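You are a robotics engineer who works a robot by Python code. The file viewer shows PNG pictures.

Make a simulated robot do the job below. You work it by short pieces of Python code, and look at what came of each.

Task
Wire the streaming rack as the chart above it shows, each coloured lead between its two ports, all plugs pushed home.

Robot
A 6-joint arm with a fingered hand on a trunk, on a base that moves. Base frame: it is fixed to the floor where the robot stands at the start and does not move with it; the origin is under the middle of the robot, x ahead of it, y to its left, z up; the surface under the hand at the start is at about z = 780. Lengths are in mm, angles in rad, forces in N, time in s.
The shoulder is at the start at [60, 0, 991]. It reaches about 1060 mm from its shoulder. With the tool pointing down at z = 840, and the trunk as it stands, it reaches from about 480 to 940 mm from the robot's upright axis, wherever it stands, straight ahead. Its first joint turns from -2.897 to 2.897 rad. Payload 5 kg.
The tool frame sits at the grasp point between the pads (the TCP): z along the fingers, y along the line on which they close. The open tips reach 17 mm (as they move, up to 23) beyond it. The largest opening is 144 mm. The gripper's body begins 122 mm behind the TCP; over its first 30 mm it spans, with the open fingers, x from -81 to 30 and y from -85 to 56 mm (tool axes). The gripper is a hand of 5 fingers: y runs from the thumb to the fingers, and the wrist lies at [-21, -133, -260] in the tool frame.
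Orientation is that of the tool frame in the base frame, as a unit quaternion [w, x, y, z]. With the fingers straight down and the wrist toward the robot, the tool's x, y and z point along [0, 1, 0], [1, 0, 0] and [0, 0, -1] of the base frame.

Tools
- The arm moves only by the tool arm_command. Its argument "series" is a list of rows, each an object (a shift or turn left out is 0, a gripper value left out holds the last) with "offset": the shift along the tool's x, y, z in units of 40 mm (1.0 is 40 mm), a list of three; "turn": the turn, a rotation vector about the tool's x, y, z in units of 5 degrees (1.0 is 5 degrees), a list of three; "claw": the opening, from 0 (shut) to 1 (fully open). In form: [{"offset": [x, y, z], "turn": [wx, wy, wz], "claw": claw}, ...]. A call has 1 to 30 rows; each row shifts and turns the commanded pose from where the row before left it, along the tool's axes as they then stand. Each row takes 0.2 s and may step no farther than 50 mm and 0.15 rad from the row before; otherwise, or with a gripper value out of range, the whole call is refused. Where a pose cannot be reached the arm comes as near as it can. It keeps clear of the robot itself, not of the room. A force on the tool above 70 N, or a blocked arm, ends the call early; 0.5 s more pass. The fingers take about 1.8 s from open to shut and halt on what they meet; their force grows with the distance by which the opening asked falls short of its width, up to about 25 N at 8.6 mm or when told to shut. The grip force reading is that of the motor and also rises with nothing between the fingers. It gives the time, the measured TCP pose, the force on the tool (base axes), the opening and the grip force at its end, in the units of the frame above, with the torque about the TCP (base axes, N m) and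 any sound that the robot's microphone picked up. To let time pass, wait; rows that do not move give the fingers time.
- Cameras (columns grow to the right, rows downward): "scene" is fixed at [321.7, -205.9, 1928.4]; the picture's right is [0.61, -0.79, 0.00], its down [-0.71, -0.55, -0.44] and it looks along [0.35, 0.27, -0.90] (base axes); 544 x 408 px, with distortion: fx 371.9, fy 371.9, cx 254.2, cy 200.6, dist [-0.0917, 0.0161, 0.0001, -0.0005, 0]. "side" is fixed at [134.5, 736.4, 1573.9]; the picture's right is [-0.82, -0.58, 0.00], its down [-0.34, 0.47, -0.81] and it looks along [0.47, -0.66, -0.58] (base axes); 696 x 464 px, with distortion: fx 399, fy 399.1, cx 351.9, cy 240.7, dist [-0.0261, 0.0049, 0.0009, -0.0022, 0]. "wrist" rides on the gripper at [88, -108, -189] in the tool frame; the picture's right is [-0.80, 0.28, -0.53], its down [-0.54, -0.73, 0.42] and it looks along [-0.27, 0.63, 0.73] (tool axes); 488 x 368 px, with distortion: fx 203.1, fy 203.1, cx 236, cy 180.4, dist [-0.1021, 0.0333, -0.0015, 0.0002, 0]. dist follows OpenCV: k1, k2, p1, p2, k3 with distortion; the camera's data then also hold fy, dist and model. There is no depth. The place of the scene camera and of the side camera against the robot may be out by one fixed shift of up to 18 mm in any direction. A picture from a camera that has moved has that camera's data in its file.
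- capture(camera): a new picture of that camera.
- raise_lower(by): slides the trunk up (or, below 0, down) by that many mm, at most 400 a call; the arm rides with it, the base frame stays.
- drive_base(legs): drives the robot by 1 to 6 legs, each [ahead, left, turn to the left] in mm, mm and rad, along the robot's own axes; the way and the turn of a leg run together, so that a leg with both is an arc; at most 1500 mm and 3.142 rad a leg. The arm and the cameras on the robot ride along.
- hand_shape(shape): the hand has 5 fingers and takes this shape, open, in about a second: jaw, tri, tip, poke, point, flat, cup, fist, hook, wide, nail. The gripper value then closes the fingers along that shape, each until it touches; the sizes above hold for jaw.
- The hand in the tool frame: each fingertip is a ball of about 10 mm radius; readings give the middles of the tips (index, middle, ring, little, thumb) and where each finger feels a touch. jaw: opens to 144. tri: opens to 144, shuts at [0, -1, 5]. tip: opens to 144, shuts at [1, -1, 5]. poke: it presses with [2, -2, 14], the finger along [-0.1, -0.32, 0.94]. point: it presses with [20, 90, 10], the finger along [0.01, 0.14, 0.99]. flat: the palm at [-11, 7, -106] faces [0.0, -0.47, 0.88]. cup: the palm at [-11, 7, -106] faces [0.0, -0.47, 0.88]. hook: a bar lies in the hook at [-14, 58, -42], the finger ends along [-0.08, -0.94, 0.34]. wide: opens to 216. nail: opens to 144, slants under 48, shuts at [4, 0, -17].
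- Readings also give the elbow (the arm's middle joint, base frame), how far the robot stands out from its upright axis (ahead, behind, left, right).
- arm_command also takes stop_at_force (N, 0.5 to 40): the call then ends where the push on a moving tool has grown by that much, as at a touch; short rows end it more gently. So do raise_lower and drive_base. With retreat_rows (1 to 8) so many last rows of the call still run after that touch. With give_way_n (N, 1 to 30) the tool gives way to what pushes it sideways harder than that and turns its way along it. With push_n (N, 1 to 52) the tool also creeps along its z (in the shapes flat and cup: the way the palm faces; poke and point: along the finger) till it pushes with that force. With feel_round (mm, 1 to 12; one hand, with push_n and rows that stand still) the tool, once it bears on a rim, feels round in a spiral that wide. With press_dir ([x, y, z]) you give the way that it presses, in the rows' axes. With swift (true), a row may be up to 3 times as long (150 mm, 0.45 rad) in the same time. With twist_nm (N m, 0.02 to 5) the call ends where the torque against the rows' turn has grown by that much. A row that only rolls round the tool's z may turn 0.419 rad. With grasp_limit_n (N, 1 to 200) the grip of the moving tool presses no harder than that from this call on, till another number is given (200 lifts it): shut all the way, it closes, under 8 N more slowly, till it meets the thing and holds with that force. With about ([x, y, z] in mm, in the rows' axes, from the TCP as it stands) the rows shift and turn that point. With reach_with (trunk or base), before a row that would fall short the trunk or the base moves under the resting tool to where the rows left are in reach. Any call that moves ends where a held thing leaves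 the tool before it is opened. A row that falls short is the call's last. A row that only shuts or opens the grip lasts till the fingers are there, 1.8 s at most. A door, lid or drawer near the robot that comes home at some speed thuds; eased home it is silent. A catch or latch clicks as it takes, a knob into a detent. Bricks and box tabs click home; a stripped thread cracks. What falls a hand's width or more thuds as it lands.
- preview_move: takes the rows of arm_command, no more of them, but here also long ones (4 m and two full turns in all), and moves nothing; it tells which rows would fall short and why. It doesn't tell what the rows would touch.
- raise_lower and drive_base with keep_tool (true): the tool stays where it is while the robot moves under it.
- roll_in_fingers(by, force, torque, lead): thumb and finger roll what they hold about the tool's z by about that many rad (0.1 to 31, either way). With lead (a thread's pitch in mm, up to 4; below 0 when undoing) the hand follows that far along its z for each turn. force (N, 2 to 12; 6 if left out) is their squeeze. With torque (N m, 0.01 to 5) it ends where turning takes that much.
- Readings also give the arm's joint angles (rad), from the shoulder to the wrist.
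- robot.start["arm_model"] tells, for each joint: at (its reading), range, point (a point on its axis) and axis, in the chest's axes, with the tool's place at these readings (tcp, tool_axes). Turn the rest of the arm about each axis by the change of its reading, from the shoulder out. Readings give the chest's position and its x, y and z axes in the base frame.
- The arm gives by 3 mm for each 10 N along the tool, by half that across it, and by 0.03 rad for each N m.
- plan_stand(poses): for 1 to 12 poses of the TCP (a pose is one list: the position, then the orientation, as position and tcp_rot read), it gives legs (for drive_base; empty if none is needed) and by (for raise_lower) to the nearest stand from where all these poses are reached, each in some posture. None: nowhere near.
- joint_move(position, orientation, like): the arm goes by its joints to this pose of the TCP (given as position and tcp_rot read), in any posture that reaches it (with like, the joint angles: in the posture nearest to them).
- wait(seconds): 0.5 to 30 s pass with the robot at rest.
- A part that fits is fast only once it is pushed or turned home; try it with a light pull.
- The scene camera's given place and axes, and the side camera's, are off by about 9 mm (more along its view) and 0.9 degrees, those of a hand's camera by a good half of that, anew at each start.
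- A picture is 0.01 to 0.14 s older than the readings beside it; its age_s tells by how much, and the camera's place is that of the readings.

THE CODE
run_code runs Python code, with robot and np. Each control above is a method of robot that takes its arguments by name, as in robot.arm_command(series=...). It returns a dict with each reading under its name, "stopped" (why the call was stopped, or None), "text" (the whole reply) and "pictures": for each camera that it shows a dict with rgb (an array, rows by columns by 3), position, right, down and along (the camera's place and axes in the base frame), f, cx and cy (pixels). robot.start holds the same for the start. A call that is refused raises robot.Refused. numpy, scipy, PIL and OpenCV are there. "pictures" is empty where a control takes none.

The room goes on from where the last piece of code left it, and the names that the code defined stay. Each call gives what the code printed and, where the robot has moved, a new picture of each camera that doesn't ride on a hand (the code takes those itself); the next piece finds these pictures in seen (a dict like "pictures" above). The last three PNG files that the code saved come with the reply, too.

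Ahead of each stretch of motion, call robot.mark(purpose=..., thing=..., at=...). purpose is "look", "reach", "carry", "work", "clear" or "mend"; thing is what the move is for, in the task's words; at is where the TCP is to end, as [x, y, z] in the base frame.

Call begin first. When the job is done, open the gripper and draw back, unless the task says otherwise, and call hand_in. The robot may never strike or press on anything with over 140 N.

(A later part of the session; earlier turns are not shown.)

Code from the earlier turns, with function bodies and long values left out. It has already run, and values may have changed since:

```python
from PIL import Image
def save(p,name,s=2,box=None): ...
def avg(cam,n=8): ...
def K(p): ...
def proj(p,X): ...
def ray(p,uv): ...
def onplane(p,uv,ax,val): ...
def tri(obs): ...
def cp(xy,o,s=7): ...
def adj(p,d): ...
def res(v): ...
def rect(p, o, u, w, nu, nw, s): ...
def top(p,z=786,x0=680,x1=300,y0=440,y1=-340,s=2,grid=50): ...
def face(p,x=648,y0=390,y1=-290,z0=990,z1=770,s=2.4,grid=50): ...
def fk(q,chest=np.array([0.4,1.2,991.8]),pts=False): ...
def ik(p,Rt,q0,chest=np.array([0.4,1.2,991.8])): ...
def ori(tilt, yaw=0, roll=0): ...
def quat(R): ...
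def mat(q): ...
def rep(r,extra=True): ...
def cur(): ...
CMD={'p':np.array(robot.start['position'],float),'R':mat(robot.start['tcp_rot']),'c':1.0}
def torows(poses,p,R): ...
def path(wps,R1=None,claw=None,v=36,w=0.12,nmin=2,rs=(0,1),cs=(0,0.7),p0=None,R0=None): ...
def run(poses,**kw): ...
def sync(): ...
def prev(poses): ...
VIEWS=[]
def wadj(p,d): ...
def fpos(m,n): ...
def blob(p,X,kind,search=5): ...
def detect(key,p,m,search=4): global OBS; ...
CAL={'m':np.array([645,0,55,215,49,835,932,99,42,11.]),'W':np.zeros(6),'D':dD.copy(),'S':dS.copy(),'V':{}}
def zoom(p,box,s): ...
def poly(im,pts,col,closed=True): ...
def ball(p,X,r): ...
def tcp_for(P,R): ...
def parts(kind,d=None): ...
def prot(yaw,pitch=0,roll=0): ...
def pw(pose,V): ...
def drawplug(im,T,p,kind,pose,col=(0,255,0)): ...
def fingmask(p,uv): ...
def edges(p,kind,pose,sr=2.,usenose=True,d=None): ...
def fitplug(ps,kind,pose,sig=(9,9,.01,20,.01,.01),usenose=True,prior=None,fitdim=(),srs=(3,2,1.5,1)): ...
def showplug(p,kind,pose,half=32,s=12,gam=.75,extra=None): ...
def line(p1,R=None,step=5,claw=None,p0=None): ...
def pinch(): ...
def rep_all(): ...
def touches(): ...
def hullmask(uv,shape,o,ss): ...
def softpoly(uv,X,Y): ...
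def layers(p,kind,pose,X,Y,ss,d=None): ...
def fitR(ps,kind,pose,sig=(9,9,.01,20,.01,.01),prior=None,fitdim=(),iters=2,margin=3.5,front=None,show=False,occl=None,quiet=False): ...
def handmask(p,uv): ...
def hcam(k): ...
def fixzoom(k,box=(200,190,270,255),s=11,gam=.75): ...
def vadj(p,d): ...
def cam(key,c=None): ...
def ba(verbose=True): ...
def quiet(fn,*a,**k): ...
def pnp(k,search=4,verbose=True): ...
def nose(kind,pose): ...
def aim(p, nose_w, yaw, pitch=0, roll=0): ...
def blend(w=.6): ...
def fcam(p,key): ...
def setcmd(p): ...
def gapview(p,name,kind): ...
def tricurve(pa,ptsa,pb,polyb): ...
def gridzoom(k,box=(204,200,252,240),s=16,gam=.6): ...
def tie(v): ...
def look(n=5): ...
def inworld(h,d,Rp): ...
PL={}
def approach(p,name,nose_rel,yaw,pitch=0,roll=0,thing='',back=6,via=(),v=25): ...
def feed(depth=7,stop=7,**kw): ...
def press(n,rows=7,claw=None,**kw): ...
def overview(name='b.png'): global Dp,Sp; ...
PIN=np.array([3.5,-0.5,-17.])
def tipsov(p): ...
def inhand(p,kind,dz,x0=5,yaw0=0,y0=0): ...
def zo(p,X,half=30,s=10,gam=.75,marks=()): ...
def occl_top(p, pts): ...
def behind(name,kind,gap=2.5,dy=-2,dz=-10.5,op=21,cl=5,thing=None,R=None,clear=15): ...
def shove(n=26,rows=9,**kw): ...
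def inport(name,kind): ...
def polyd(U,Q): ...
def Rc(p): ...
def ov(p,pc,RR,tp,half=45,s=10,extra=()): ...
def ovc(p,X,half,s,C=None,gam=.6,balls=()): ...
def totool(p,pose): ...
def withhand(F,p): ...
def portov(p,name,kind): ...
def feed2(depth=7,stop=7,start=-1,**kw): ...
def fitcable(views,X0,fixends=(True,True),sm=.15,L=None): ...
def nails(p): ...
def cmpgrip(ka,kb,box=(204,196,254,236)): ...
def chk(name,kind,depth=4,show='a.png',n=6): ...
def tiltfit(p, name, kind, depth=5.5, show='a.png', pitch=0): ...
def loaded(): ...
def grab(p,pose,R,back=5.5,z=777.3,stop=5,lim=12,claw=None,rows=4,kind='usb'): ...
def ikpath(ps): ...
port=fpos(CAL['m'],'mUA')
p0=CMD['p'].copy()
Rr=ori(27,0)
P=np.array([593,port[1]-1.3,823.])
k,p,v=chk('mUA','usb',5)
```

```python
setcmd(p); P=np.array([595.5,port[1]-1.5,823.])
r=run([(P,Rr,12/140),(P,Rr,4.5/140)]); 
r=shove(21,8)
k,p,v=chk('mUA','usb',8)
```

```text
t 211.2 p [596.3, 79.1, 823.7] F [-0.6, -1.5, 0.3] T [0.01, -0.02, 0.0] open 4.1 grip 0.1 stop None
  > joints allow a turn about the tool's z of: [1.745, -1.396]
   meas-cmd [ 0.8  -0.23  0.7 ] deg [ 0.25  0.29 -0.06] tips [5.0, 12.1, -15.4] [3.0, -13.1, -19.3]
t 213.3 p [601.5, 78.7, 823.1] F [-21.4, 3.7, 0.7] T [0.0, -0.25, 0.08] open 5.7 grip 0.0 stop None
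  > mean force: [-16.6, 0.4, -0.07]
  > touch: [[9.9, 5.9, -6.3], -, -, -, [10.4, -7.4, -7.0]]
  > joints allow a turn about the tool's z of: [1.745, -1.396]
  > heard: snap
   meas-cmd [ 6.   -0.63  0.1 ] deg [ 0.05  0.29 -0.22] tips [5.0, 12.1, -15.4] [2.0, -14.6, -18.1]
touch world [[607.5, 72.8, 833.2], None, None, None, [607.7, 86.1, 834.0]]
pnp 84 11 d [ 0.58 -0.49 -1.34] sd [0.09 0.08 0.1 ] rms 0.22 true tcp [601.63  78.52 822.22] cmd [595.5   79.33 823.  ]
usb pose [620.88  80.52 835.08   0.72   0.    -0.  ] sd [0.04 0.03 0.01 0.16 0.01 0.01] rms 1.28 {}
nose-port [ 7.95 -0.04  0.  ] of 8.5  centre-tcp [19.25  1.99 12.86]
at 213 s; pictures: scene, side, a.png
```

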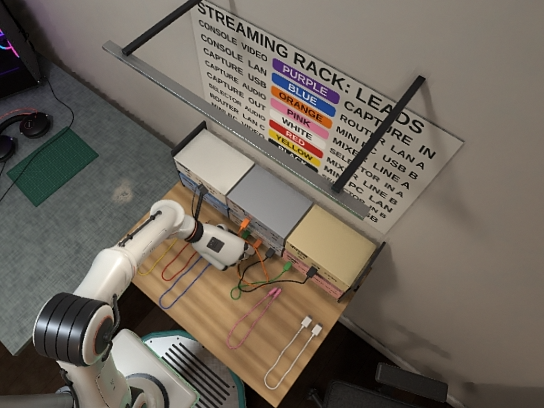

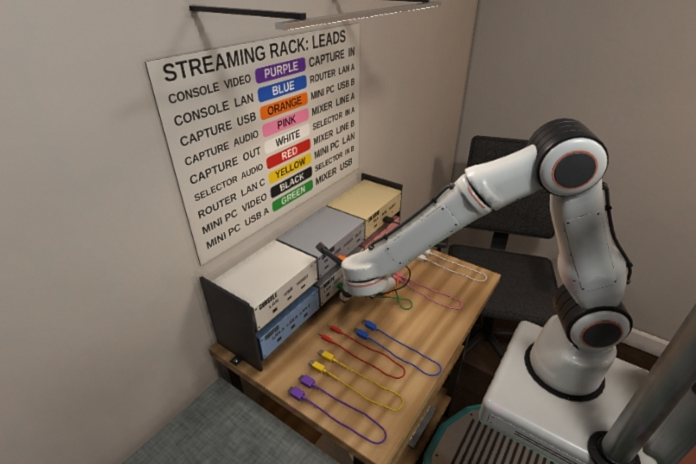

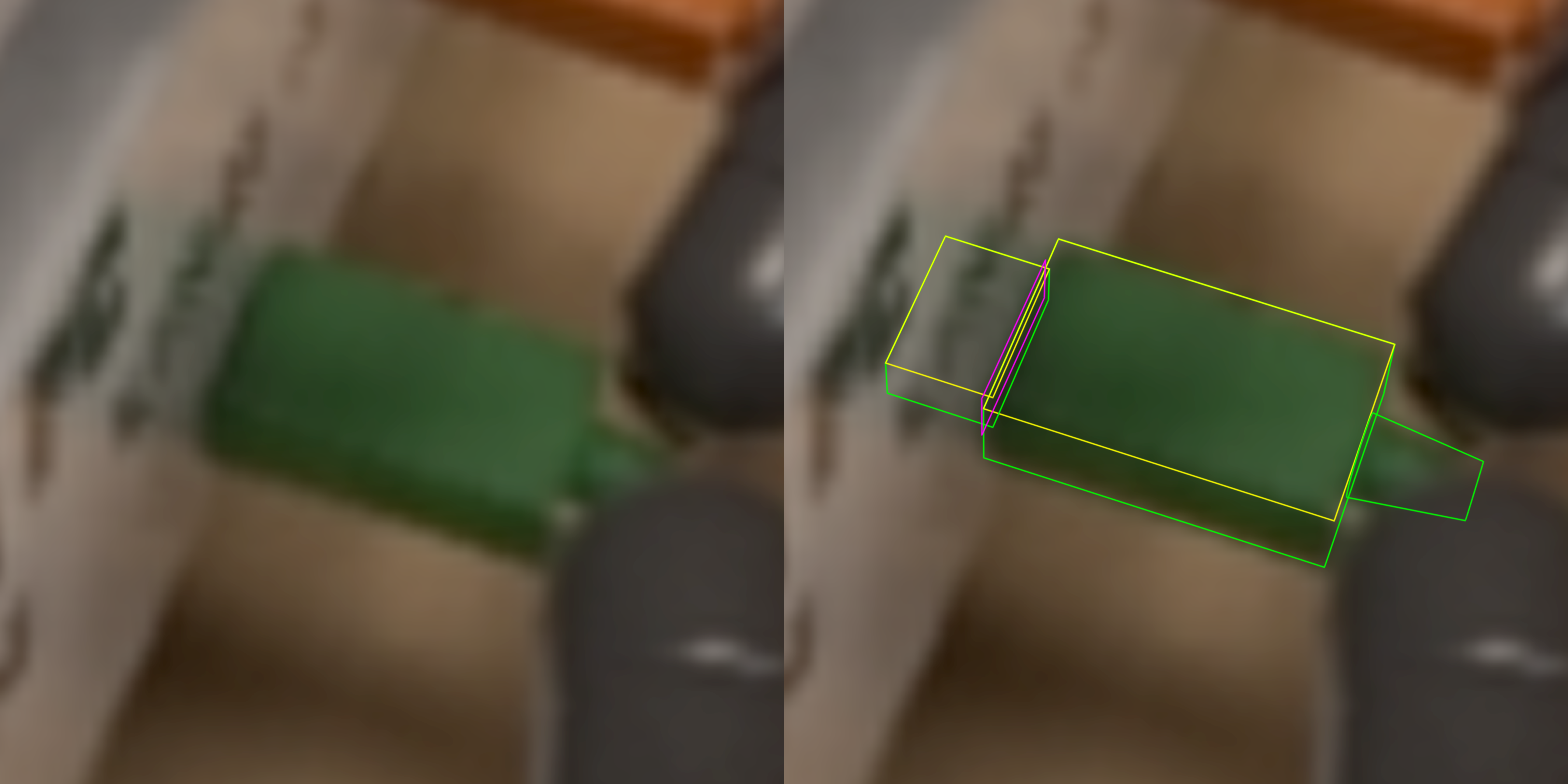

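```python
loaded(); p0=CMD['p'].copy(); R0=CMD['R'].copy(); Rk=ori(20,-8)
robot.mark(purpose='clear',thing='green lead',at=[545.,100.,860.])
ps=[(p0-[8,0,0],R0,None),(p0-[16,0,0],R0,20/140)]
ps+=path([p0+[-28,2,14],[540,98,862],[495,85,905],[478,0,918],[478,-110,905],[485,-150,850]],Rk,claw=30/140,v=34,p0=p0-[16,0,0])
robot.mark(purpose='reach',thing='pink lead, first plug',at=[485.,-150.,850.])
r=run(ps)
k=look(6); p=pnp(k)
Sp=fcam(avg('scene',6),'S'); Dp=fcam(avg('side',6),'D')
save(VIEWS[k],'a.png',2.5); save(Dp,'c.png',7,(320,195,500,335))
im=top(p,z=784,x0=620,x1=420,y0=20,y1=-240,s=5,grid=10); Image.fromarray(im).save('b.png')
```

```text
t 217.2 p [485.7, -148.8, 849.0] F [-0.4, 0.3, 0.5] T [-0.03, -0.01, -0.02] open 28.3 grip 0.0 stop None
  > joints allow a turn about the tool's z of: [2.618, -0.349]
   meas-cmd [ 0.7  1.2 -1. ] deg [ 0.12 -0.1  -0.01] tips [3.3, 26.2, -14.4] [3.3, -26.4, -17.4]
pnp 85 7 d [-0.01 -0.2   0.43] sd [0.14 0.17 0.2 ] rms 0.15 true tcp [ 484.97 -148.96  849.77] cmd [ 485. -150.  850.]
at 217 s; pictures: scene, side, a.png, c.png, b.png
```

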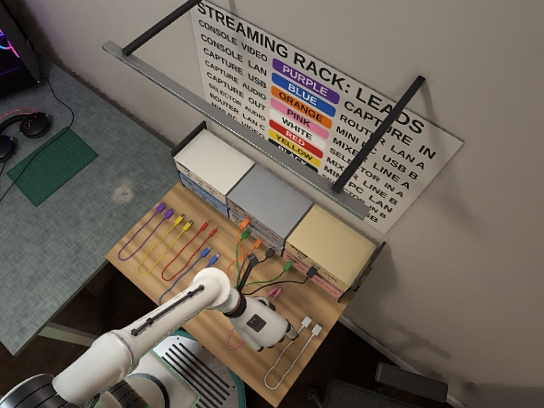

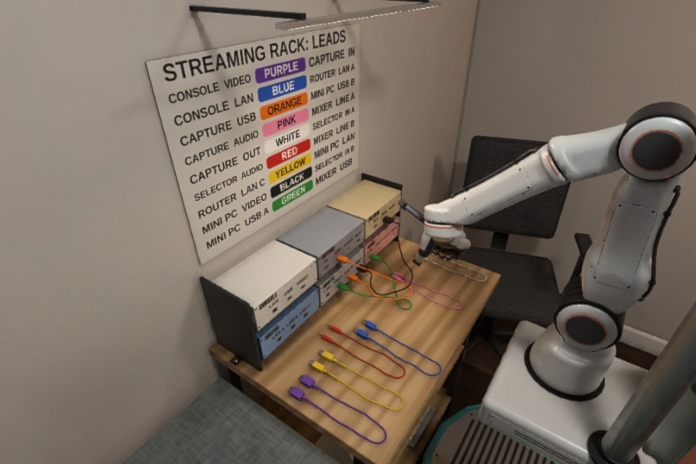

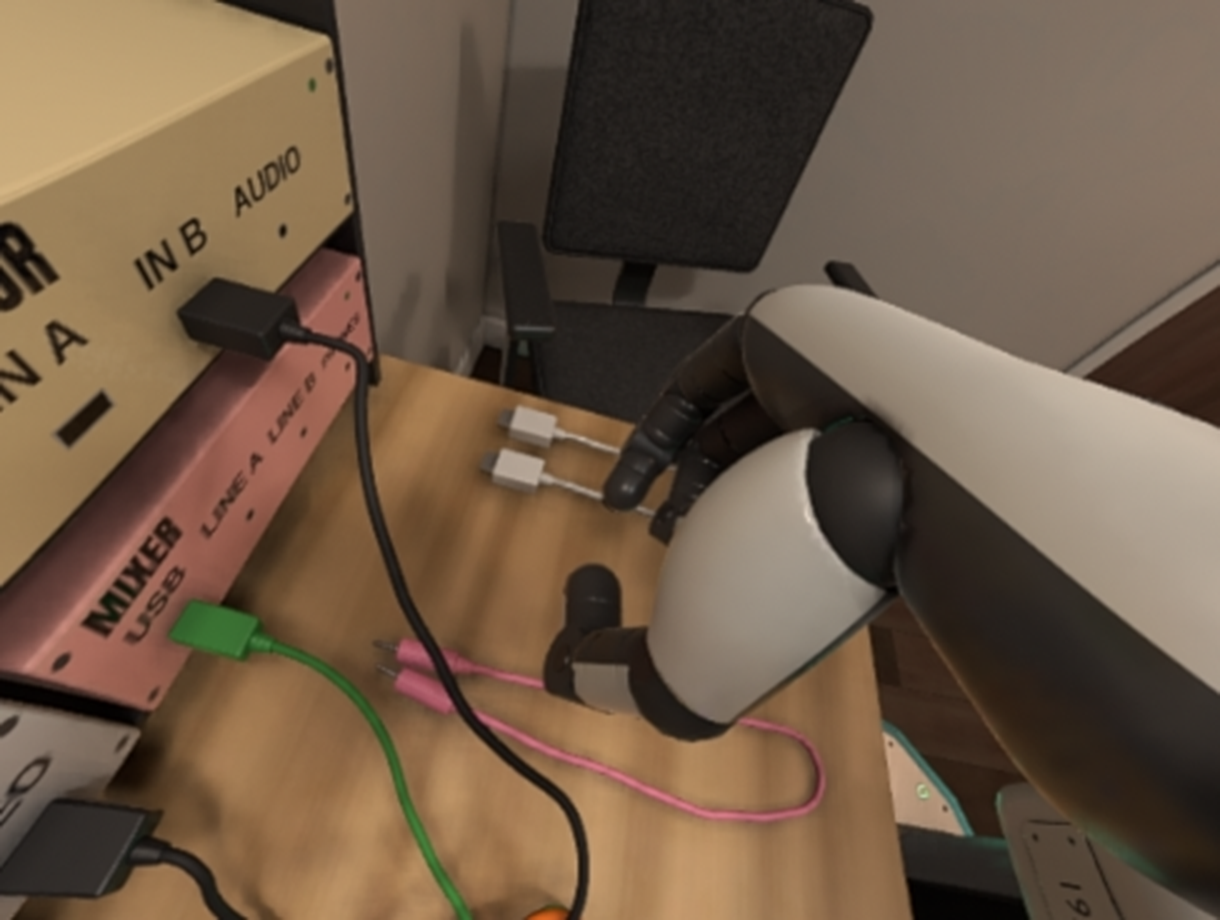

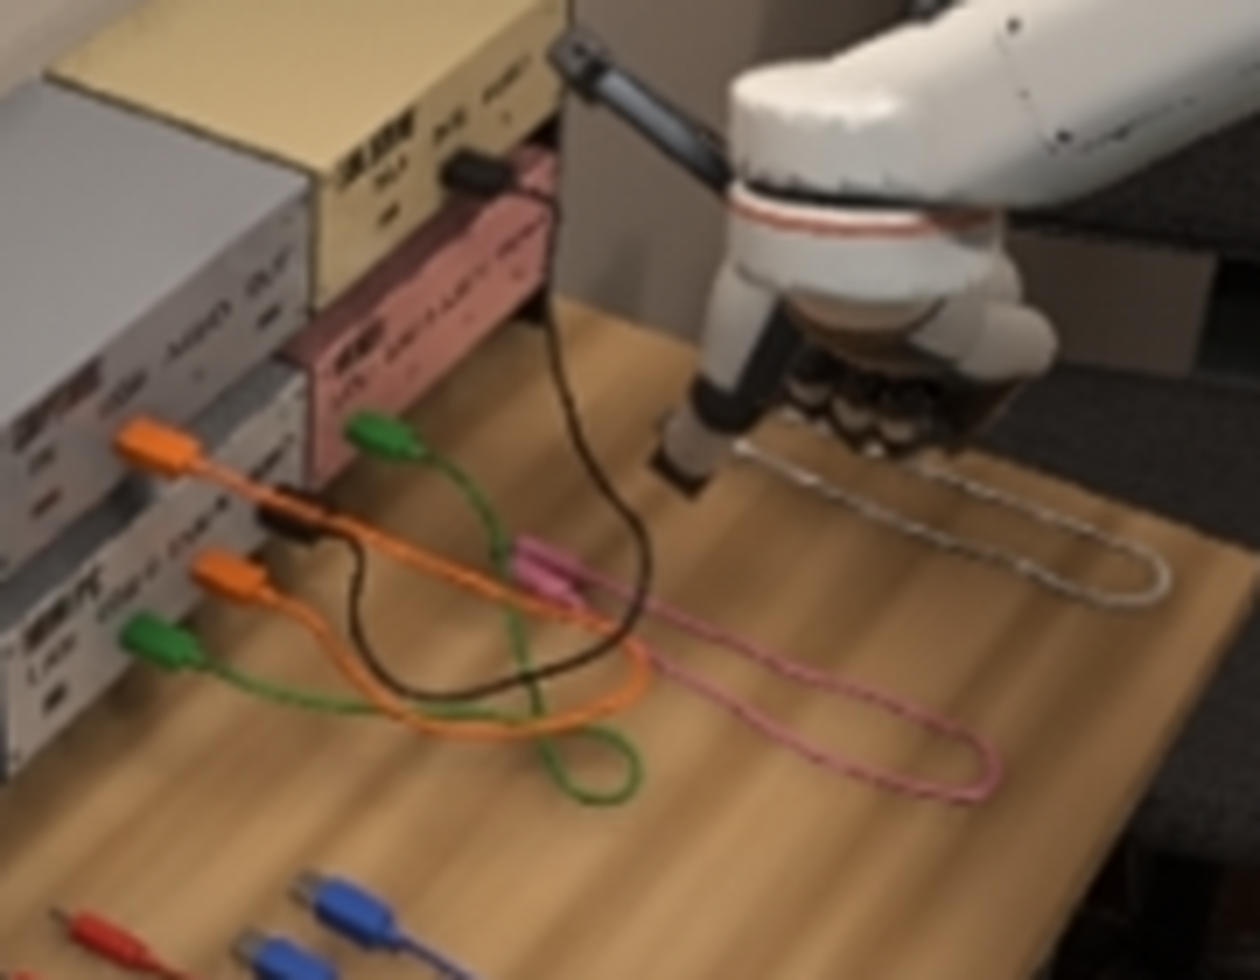

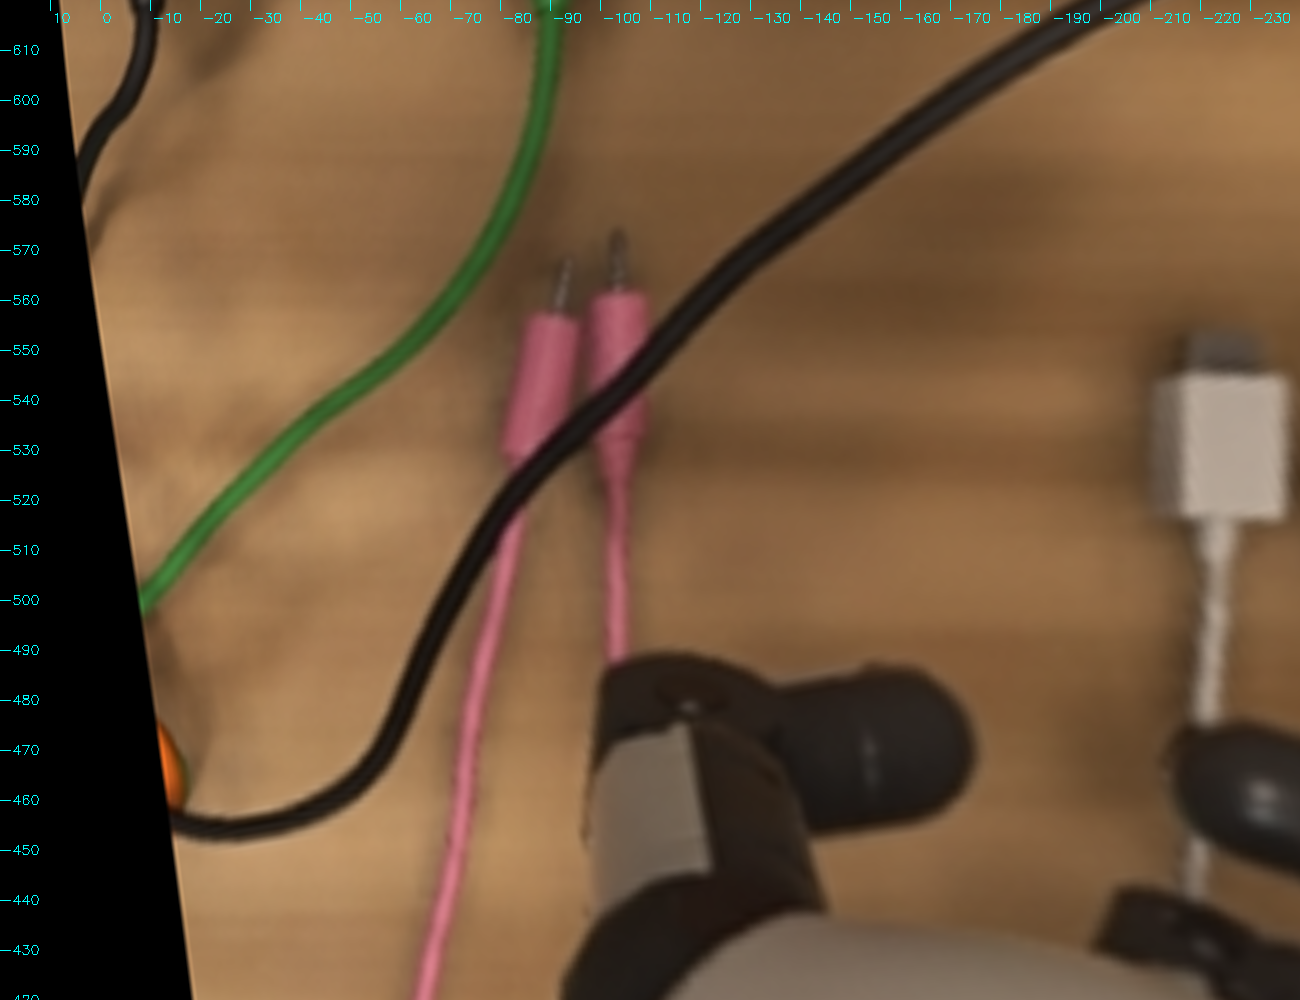

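```python
setcmd(p); Rk=ori(20,-4)
robot.mark(purpose='reach',thing='pink lead (moving its twin plug aside)',at=[502.,-183.,776.5])
P1=np.array([471,-110,784.])
r=run(path([[478,-135,815],[472,-114,793],P1],Rk,claw=15/140,v=20)); 
r=run(line(P1-[0,0,10],Rk,step=2.5),stop_at_force=3); touches()
k=look(4); p=pnp(k); print(nails(p))
im=top(p,z=783,x0=580,x1=420,y0=-20,y1=-240,s=5,grid=10); Image.fromarray(im).save('b.png')
```

```text
t 218.7 p [472.9, -110.2, 784.1] F [-0.9, -0.1, 0.1] T [0.01, -0.01, 0.0] open 14.1 grip 0.2 stop None
  > joints allow a turn about the tool's z of: [2.793, 0.0]
   meas-cmd [ 1.9 -0.2  0.1] deg [-0.18  0.18 -0.22] tips [4.2, 17.6, -16.2] [3.2, -19.3, -18.6]
t 220.0 p [473.0, -110.1, 774.1] F [0.5, 0.1, 1.0] T [0.01, 0.02, 0.01] open 14.4 grip 0.1 stop None
  > touch: [[-3.0, 11.6, -6.5], -, -, -, [-2.2, -11.2, -7.9]]
  > joints allow a turn about the tool's z of: [2.793, 0.0]
   meas-cmd [ 2.  -0.1  0.1] deg [-0.07  0.17 -0.2 ] tips [4.0, 17.6, -15.6] [3.2, -19.3, -18.6]
touch world [[467.1, -121.3, 779.2], None, None, None, [469.1, -98.6, 780.8]]
pnp 86 4 d [-0.67  1.35 -0.37] sd [0.22 0.18 0.27] rms 0.09 true tcp [ 472.52 -110.23  774.53] cmd [ 471. -110.  774.]
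[array([ 473.27, -120.9 ,  782.13]), array([473.45, -98.94, 783.68])]
at 220 s; pictures: scene, side, b.png
```

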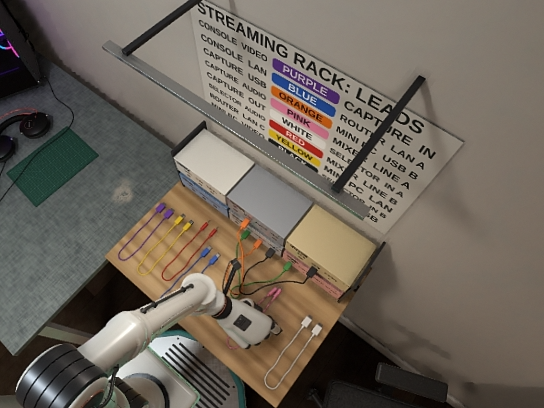

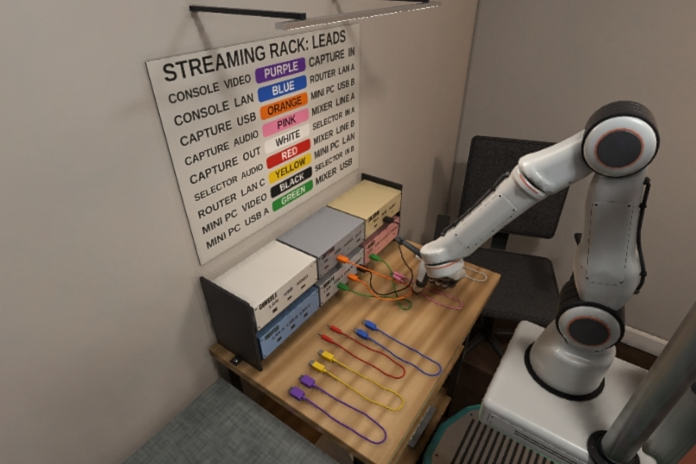

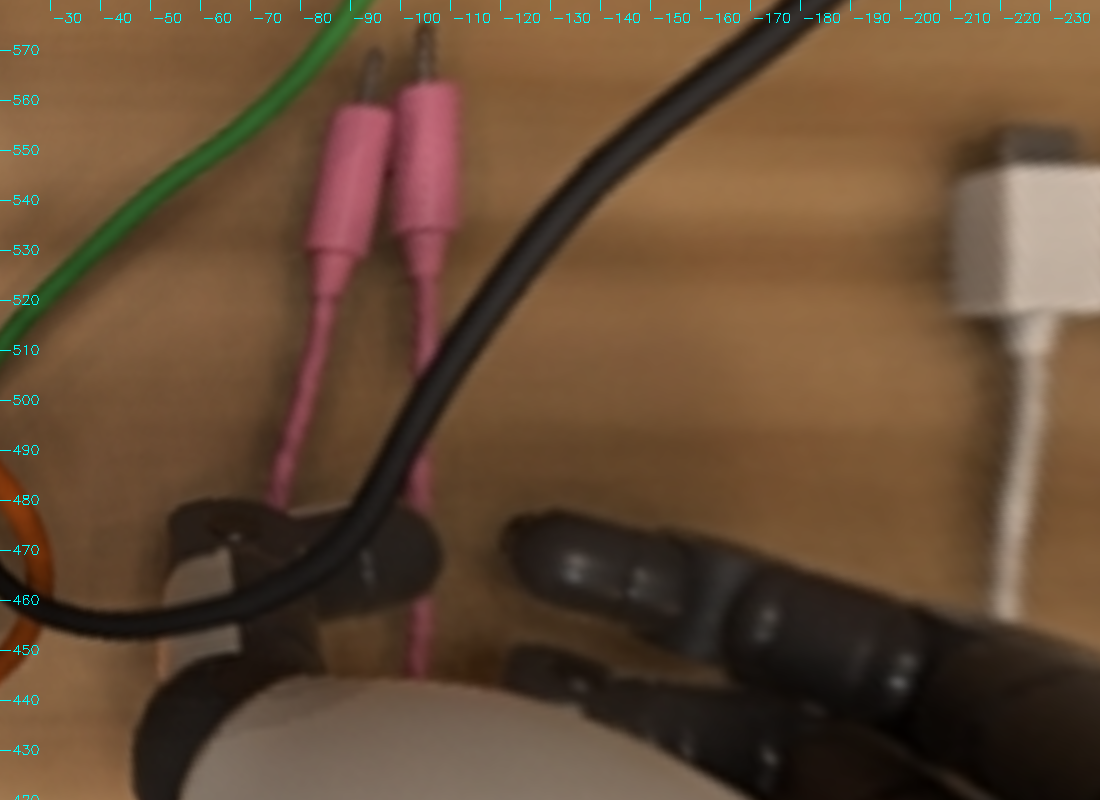

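```python
setcmd(p)
r=run(path([[475,-130,775.3],[497,-183,775.3]],Rk,v=16)); touches()
k=look(4); p=pnp(k)
im=top(p,z=785,x0=600,x1=420,y0=-40,y1=-260,s=5,grid=10); Image.fromarray(im).save('b.png')
```

```text
t 221.8 p [496.8, -182.7, 775.0] F [0.2, -0.6, 0.7] T [0.0, -0.01, -0.01] open 15.7 grip 0.0 stop None
  > joints allow a turn about the tool's z of: [2.967, -0.349]
   meas-cmd [-0.2  0.3 -0.3] deg [ 0.56 -0.08  0.14] tips [3.8, 18.7, -15.5] [3.2, -19.3, -18.6]
pnp: too few 2
at 222 s; pictures: scene, side, b.png
```

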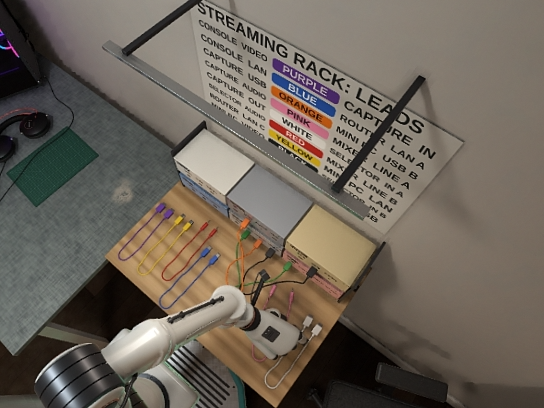

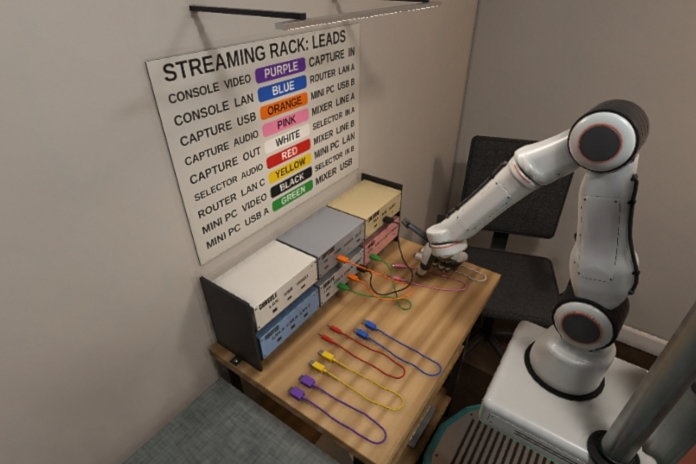

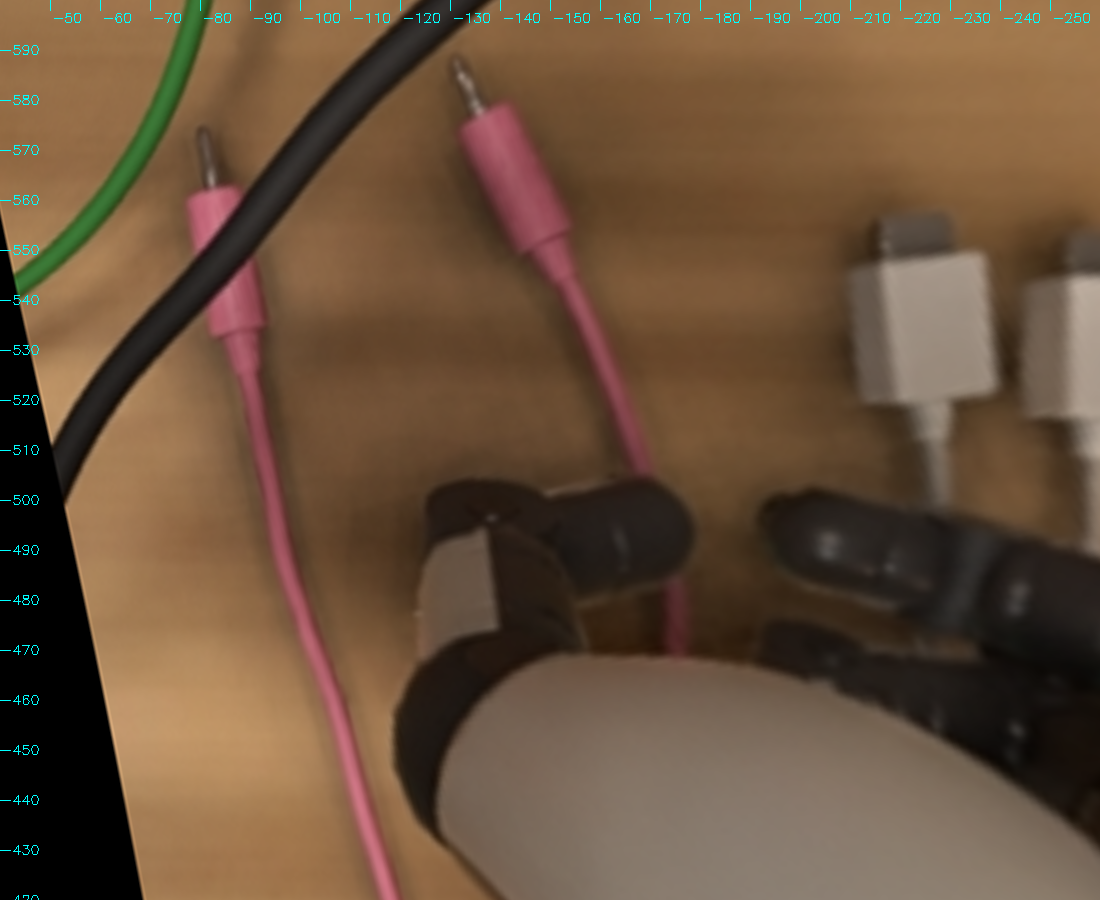

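```python
blend(.5); Rk=ori(22,2)
robot.mark(purpose='reach',thing='pink lead (moving its twin plug aside)',at=[574.,-212.,778.])
r=run(path([[503,-176,790],[540,-152,797],[568,-143,790],[569,-142.5,778.5]],Rk,claw=23/140,v=18,cs=(0,.5))+path([[571,-165,778],[575,-212,778]],Rk,v=16,p0=np.array([569,-142.5,778.5]),R0=Rk)); touches()
k=look(4); p=pnp(k)
im=top(p,z=785,x0=630,x1=450,y0=-40,y1=-280,s=5,grid=10); Image.fromarray(im).save('b.png')
```

```text
t 225.1 p [574.8, -213.1, 776.4] F [0.5, -0.5, -0.2] T [-0.02, 0.01, 0.0] open 22.1 grip 0.1 stop None
  > joints allow a turn about the tool's z of: [2.967, -0.524]
   meas-cmd [-0.2 -1.1 -1.6] deg [-0.04  0.1  -0.02] tips [2.8, 22.2, -15.9] [2.6, -23.1, -17.7]
pnp 88 3 d [-0.26 -0.29 -0.04] sd [0.15 0.16 0.13] rms 0.11 true tcp [ 574.72 -212.15  777.37] cmd [ 575. -212.  778.]
at 225 s; pictures: scene, side, b.png
```

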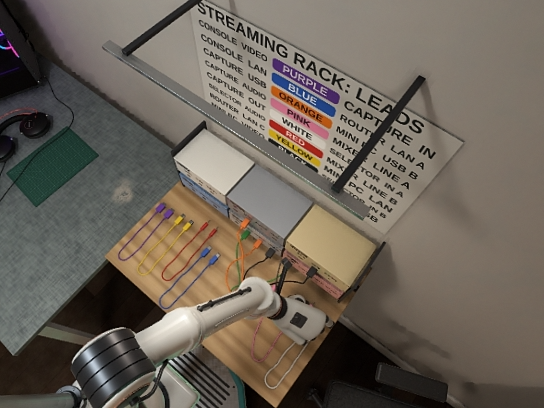

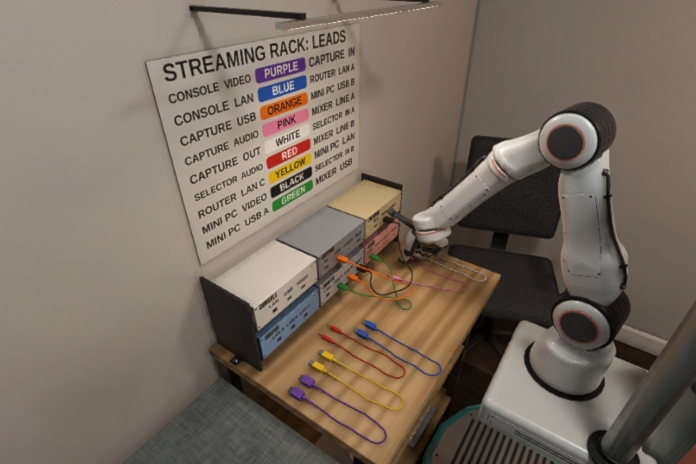

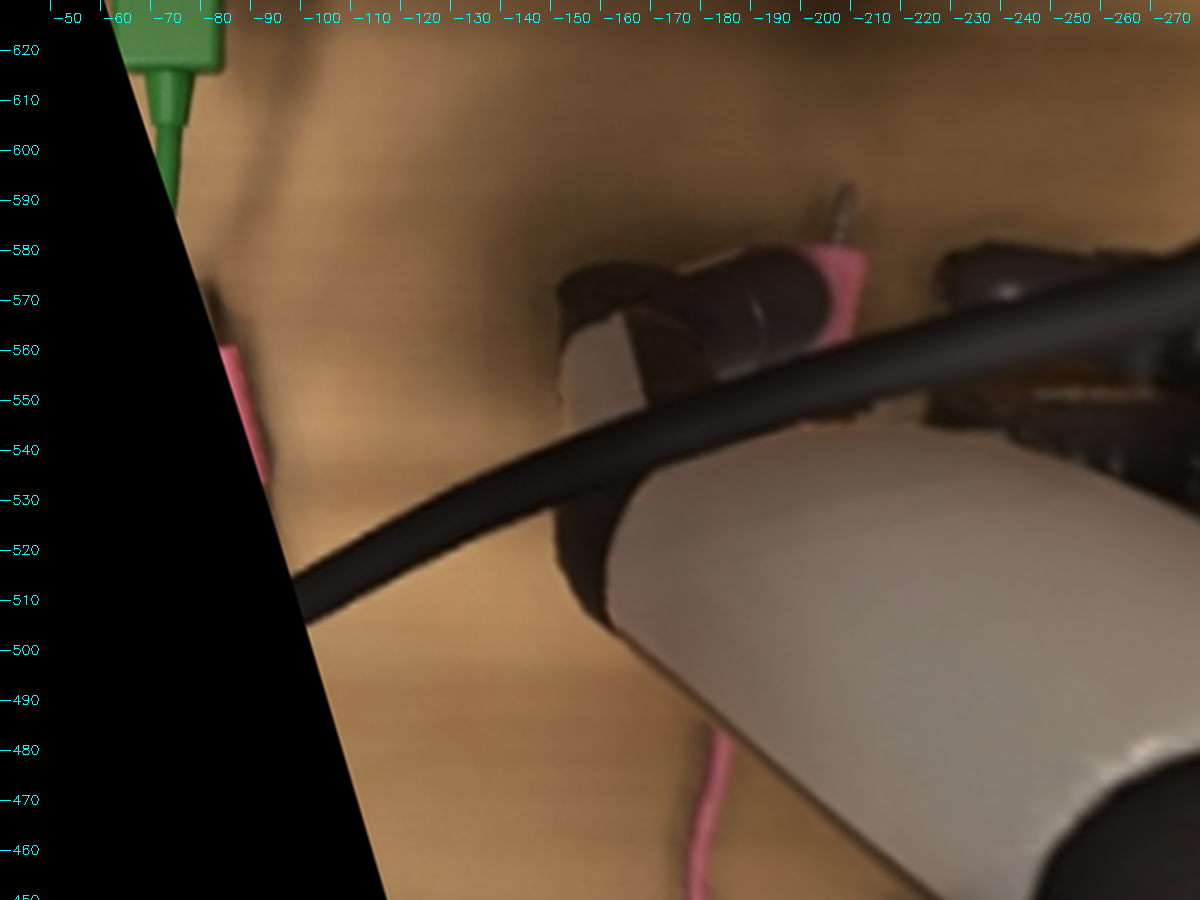

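```python
print(CMD, PL, PIN)
overview()
```

```text
{'p': array([ 575., -212.,  778.]), 'R': array([[ 0.93,  0.03,  0.37],
       [ 0.03, -1.  ,  0.01],
       [ 0.37,  0.  , -0.93]]), 'c': np.float64(0.16428571428571428)} {'T0': array([605.76,  79.3 , 829.68]), 'Rw': array([[ 0.88, -0.08,  0.46],
       [-0.07, -1.  , -0.04],
       [ 0.46,  0.  , -0.89]]), 'name': 'mUA', 'nt': array([28.16, -3.77,  8.64]), 'thing': 'green lead, second plug into mini PC USB A'} [  3.5  -0.5 -17. ]
at 225 s; pictures: b.png
```

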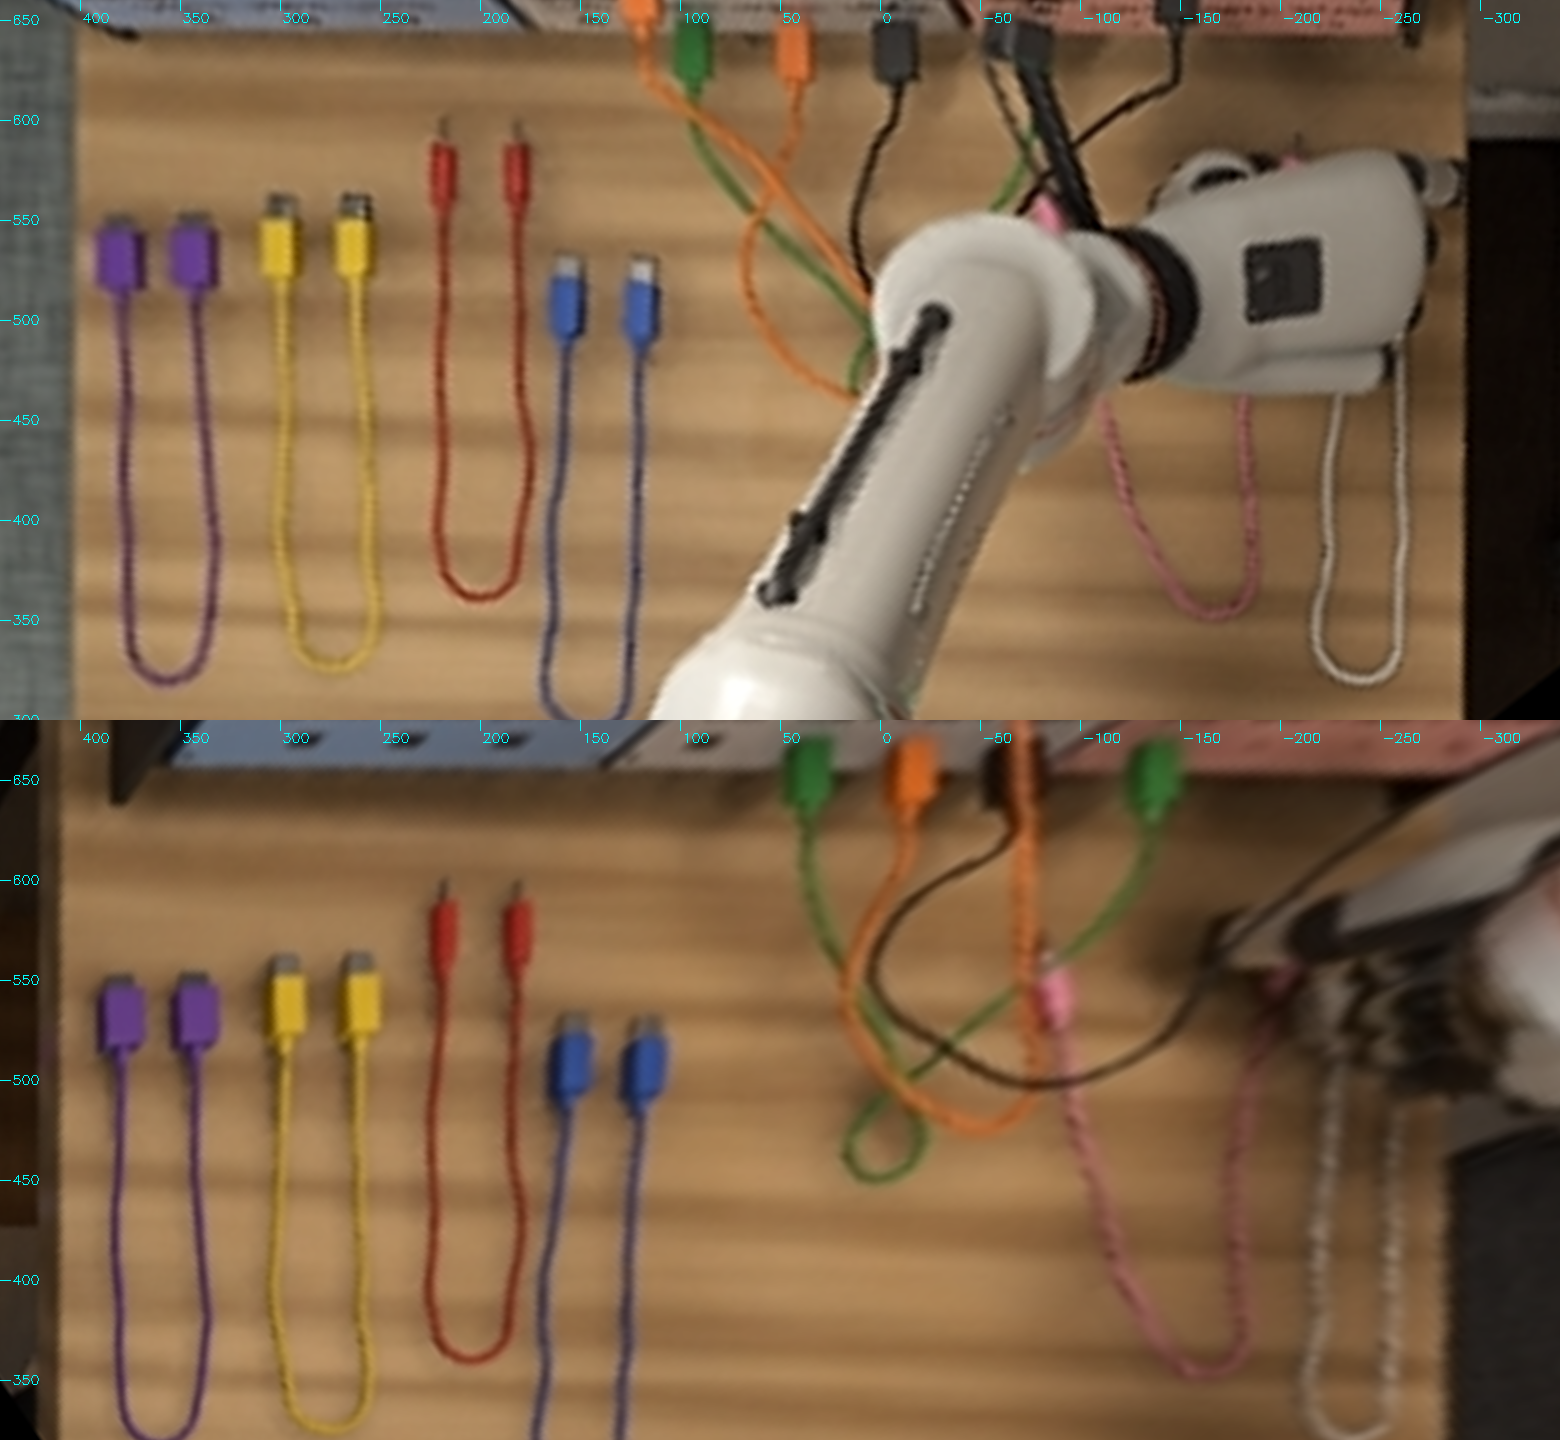

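```python
save(p,'a.png',s=3)
```

```text
at 225 s; pictures: a.png
```

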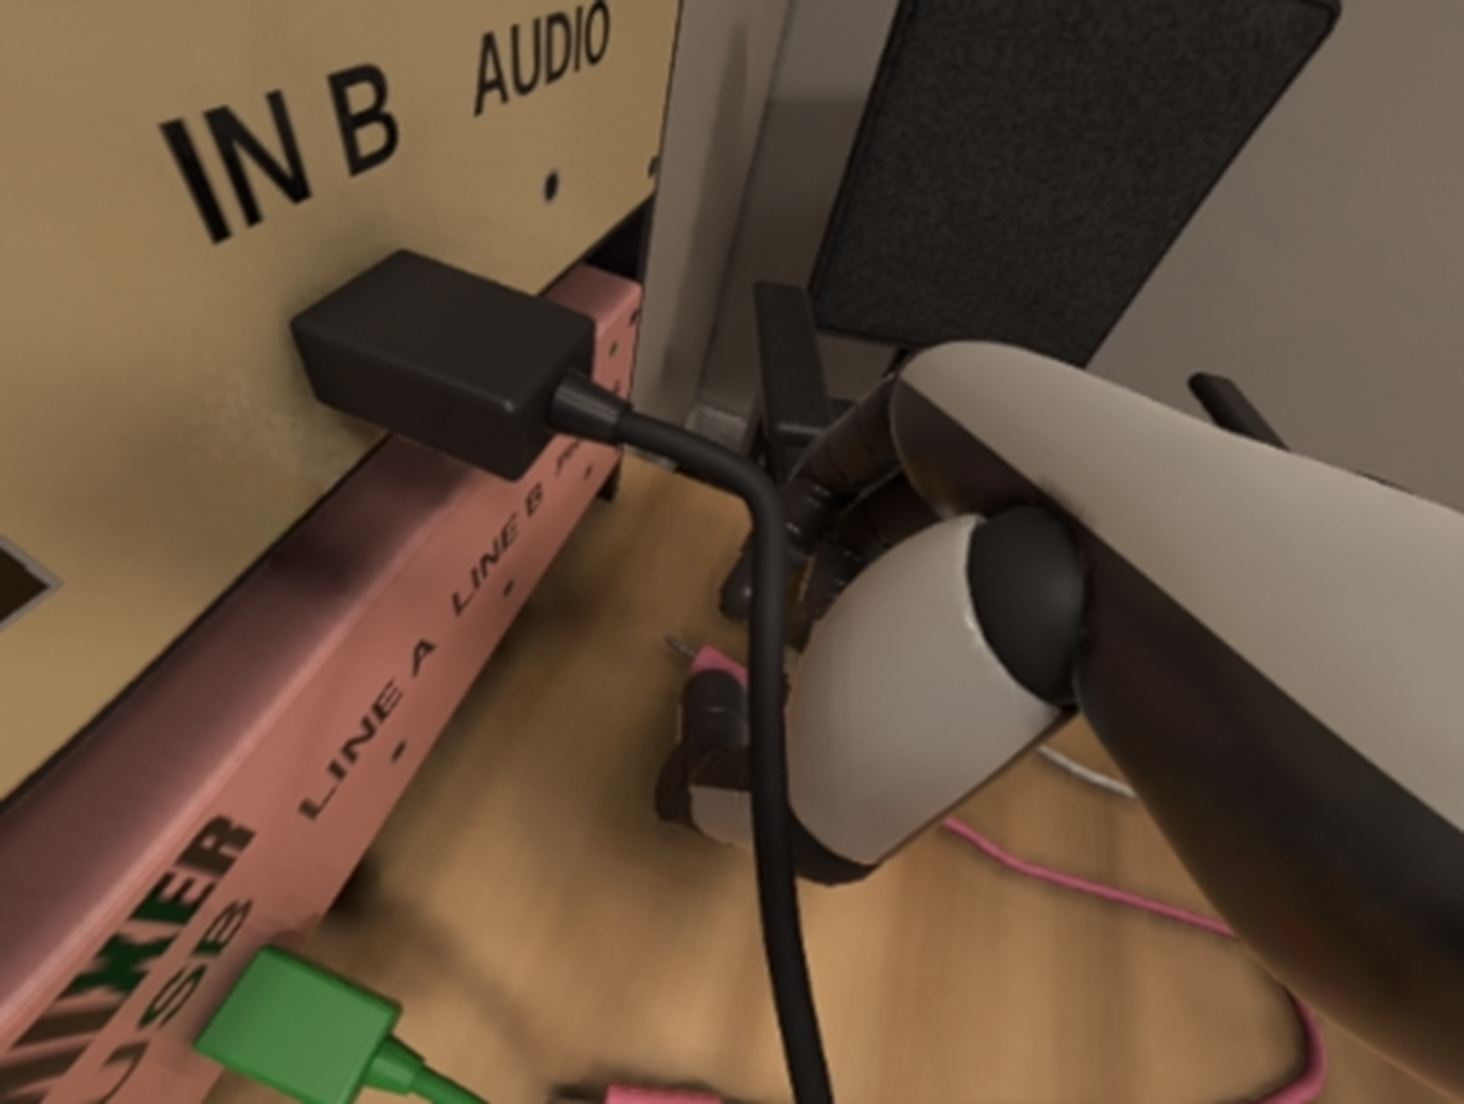

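```python
PL['thing']='pink lead, first plug'
setcmd(p)
robot.mark(purpose='reach',thing=PL['thing'],at=[542.,-87.,796.])
R=ori(24,5)
ps=path([[574,-212,796],[566,-195,806],[548,-115,806],[541,-87,796]],R,claw=20/140,v=30)
ikpath(ps)
r=run(ps,stop_at_force=None) if False else run(ps); touches()
k=look(6); p=pnp(k)
v=fitR([p],'aud',[547,-85,785.8,10,0,0])
Image.fromarray(showplug(p,'aud',v,half=32,s=12)).save('a.png'); save(p,'c.png',2)
print(nails(p))
```

```text
max err 6.845508490675729e-13
t 226.8 p [540.1, -86.9, 795.5] F [1.0, -0.1, -0.8] T [0.03, 0.01, -0.02] open 21.3 grip 0.1 stop None
  > joints allow a turn about the tool's z of: [2.967, -0.349]
   meas-cmd [-0.9  0.1 -0.5] deg [-0.62 -0.06  0.14] tips [2.7, 21.0, -15.6] [3.3, -19.8, -17.7]
pnp 89 11 d [-0.99 -1.52 -0.14] sd [0.14 0.13 0.12] rms 0.14 true tcp [539.81 -86.37 795.95] cmd [541. -87. 796.]
aud pose [545.11 -87.1  785.8   13.3   -0.     0.  ] sd [0.1  0.07 0.01 0.33 0.01 0.01] rms 2.33 {}
[array([ 540.84, -100.24,  803.25]), array([538.63, -74.52, 804.17])]
at 227 s; pictures: scene, side, a.png, c.png
```

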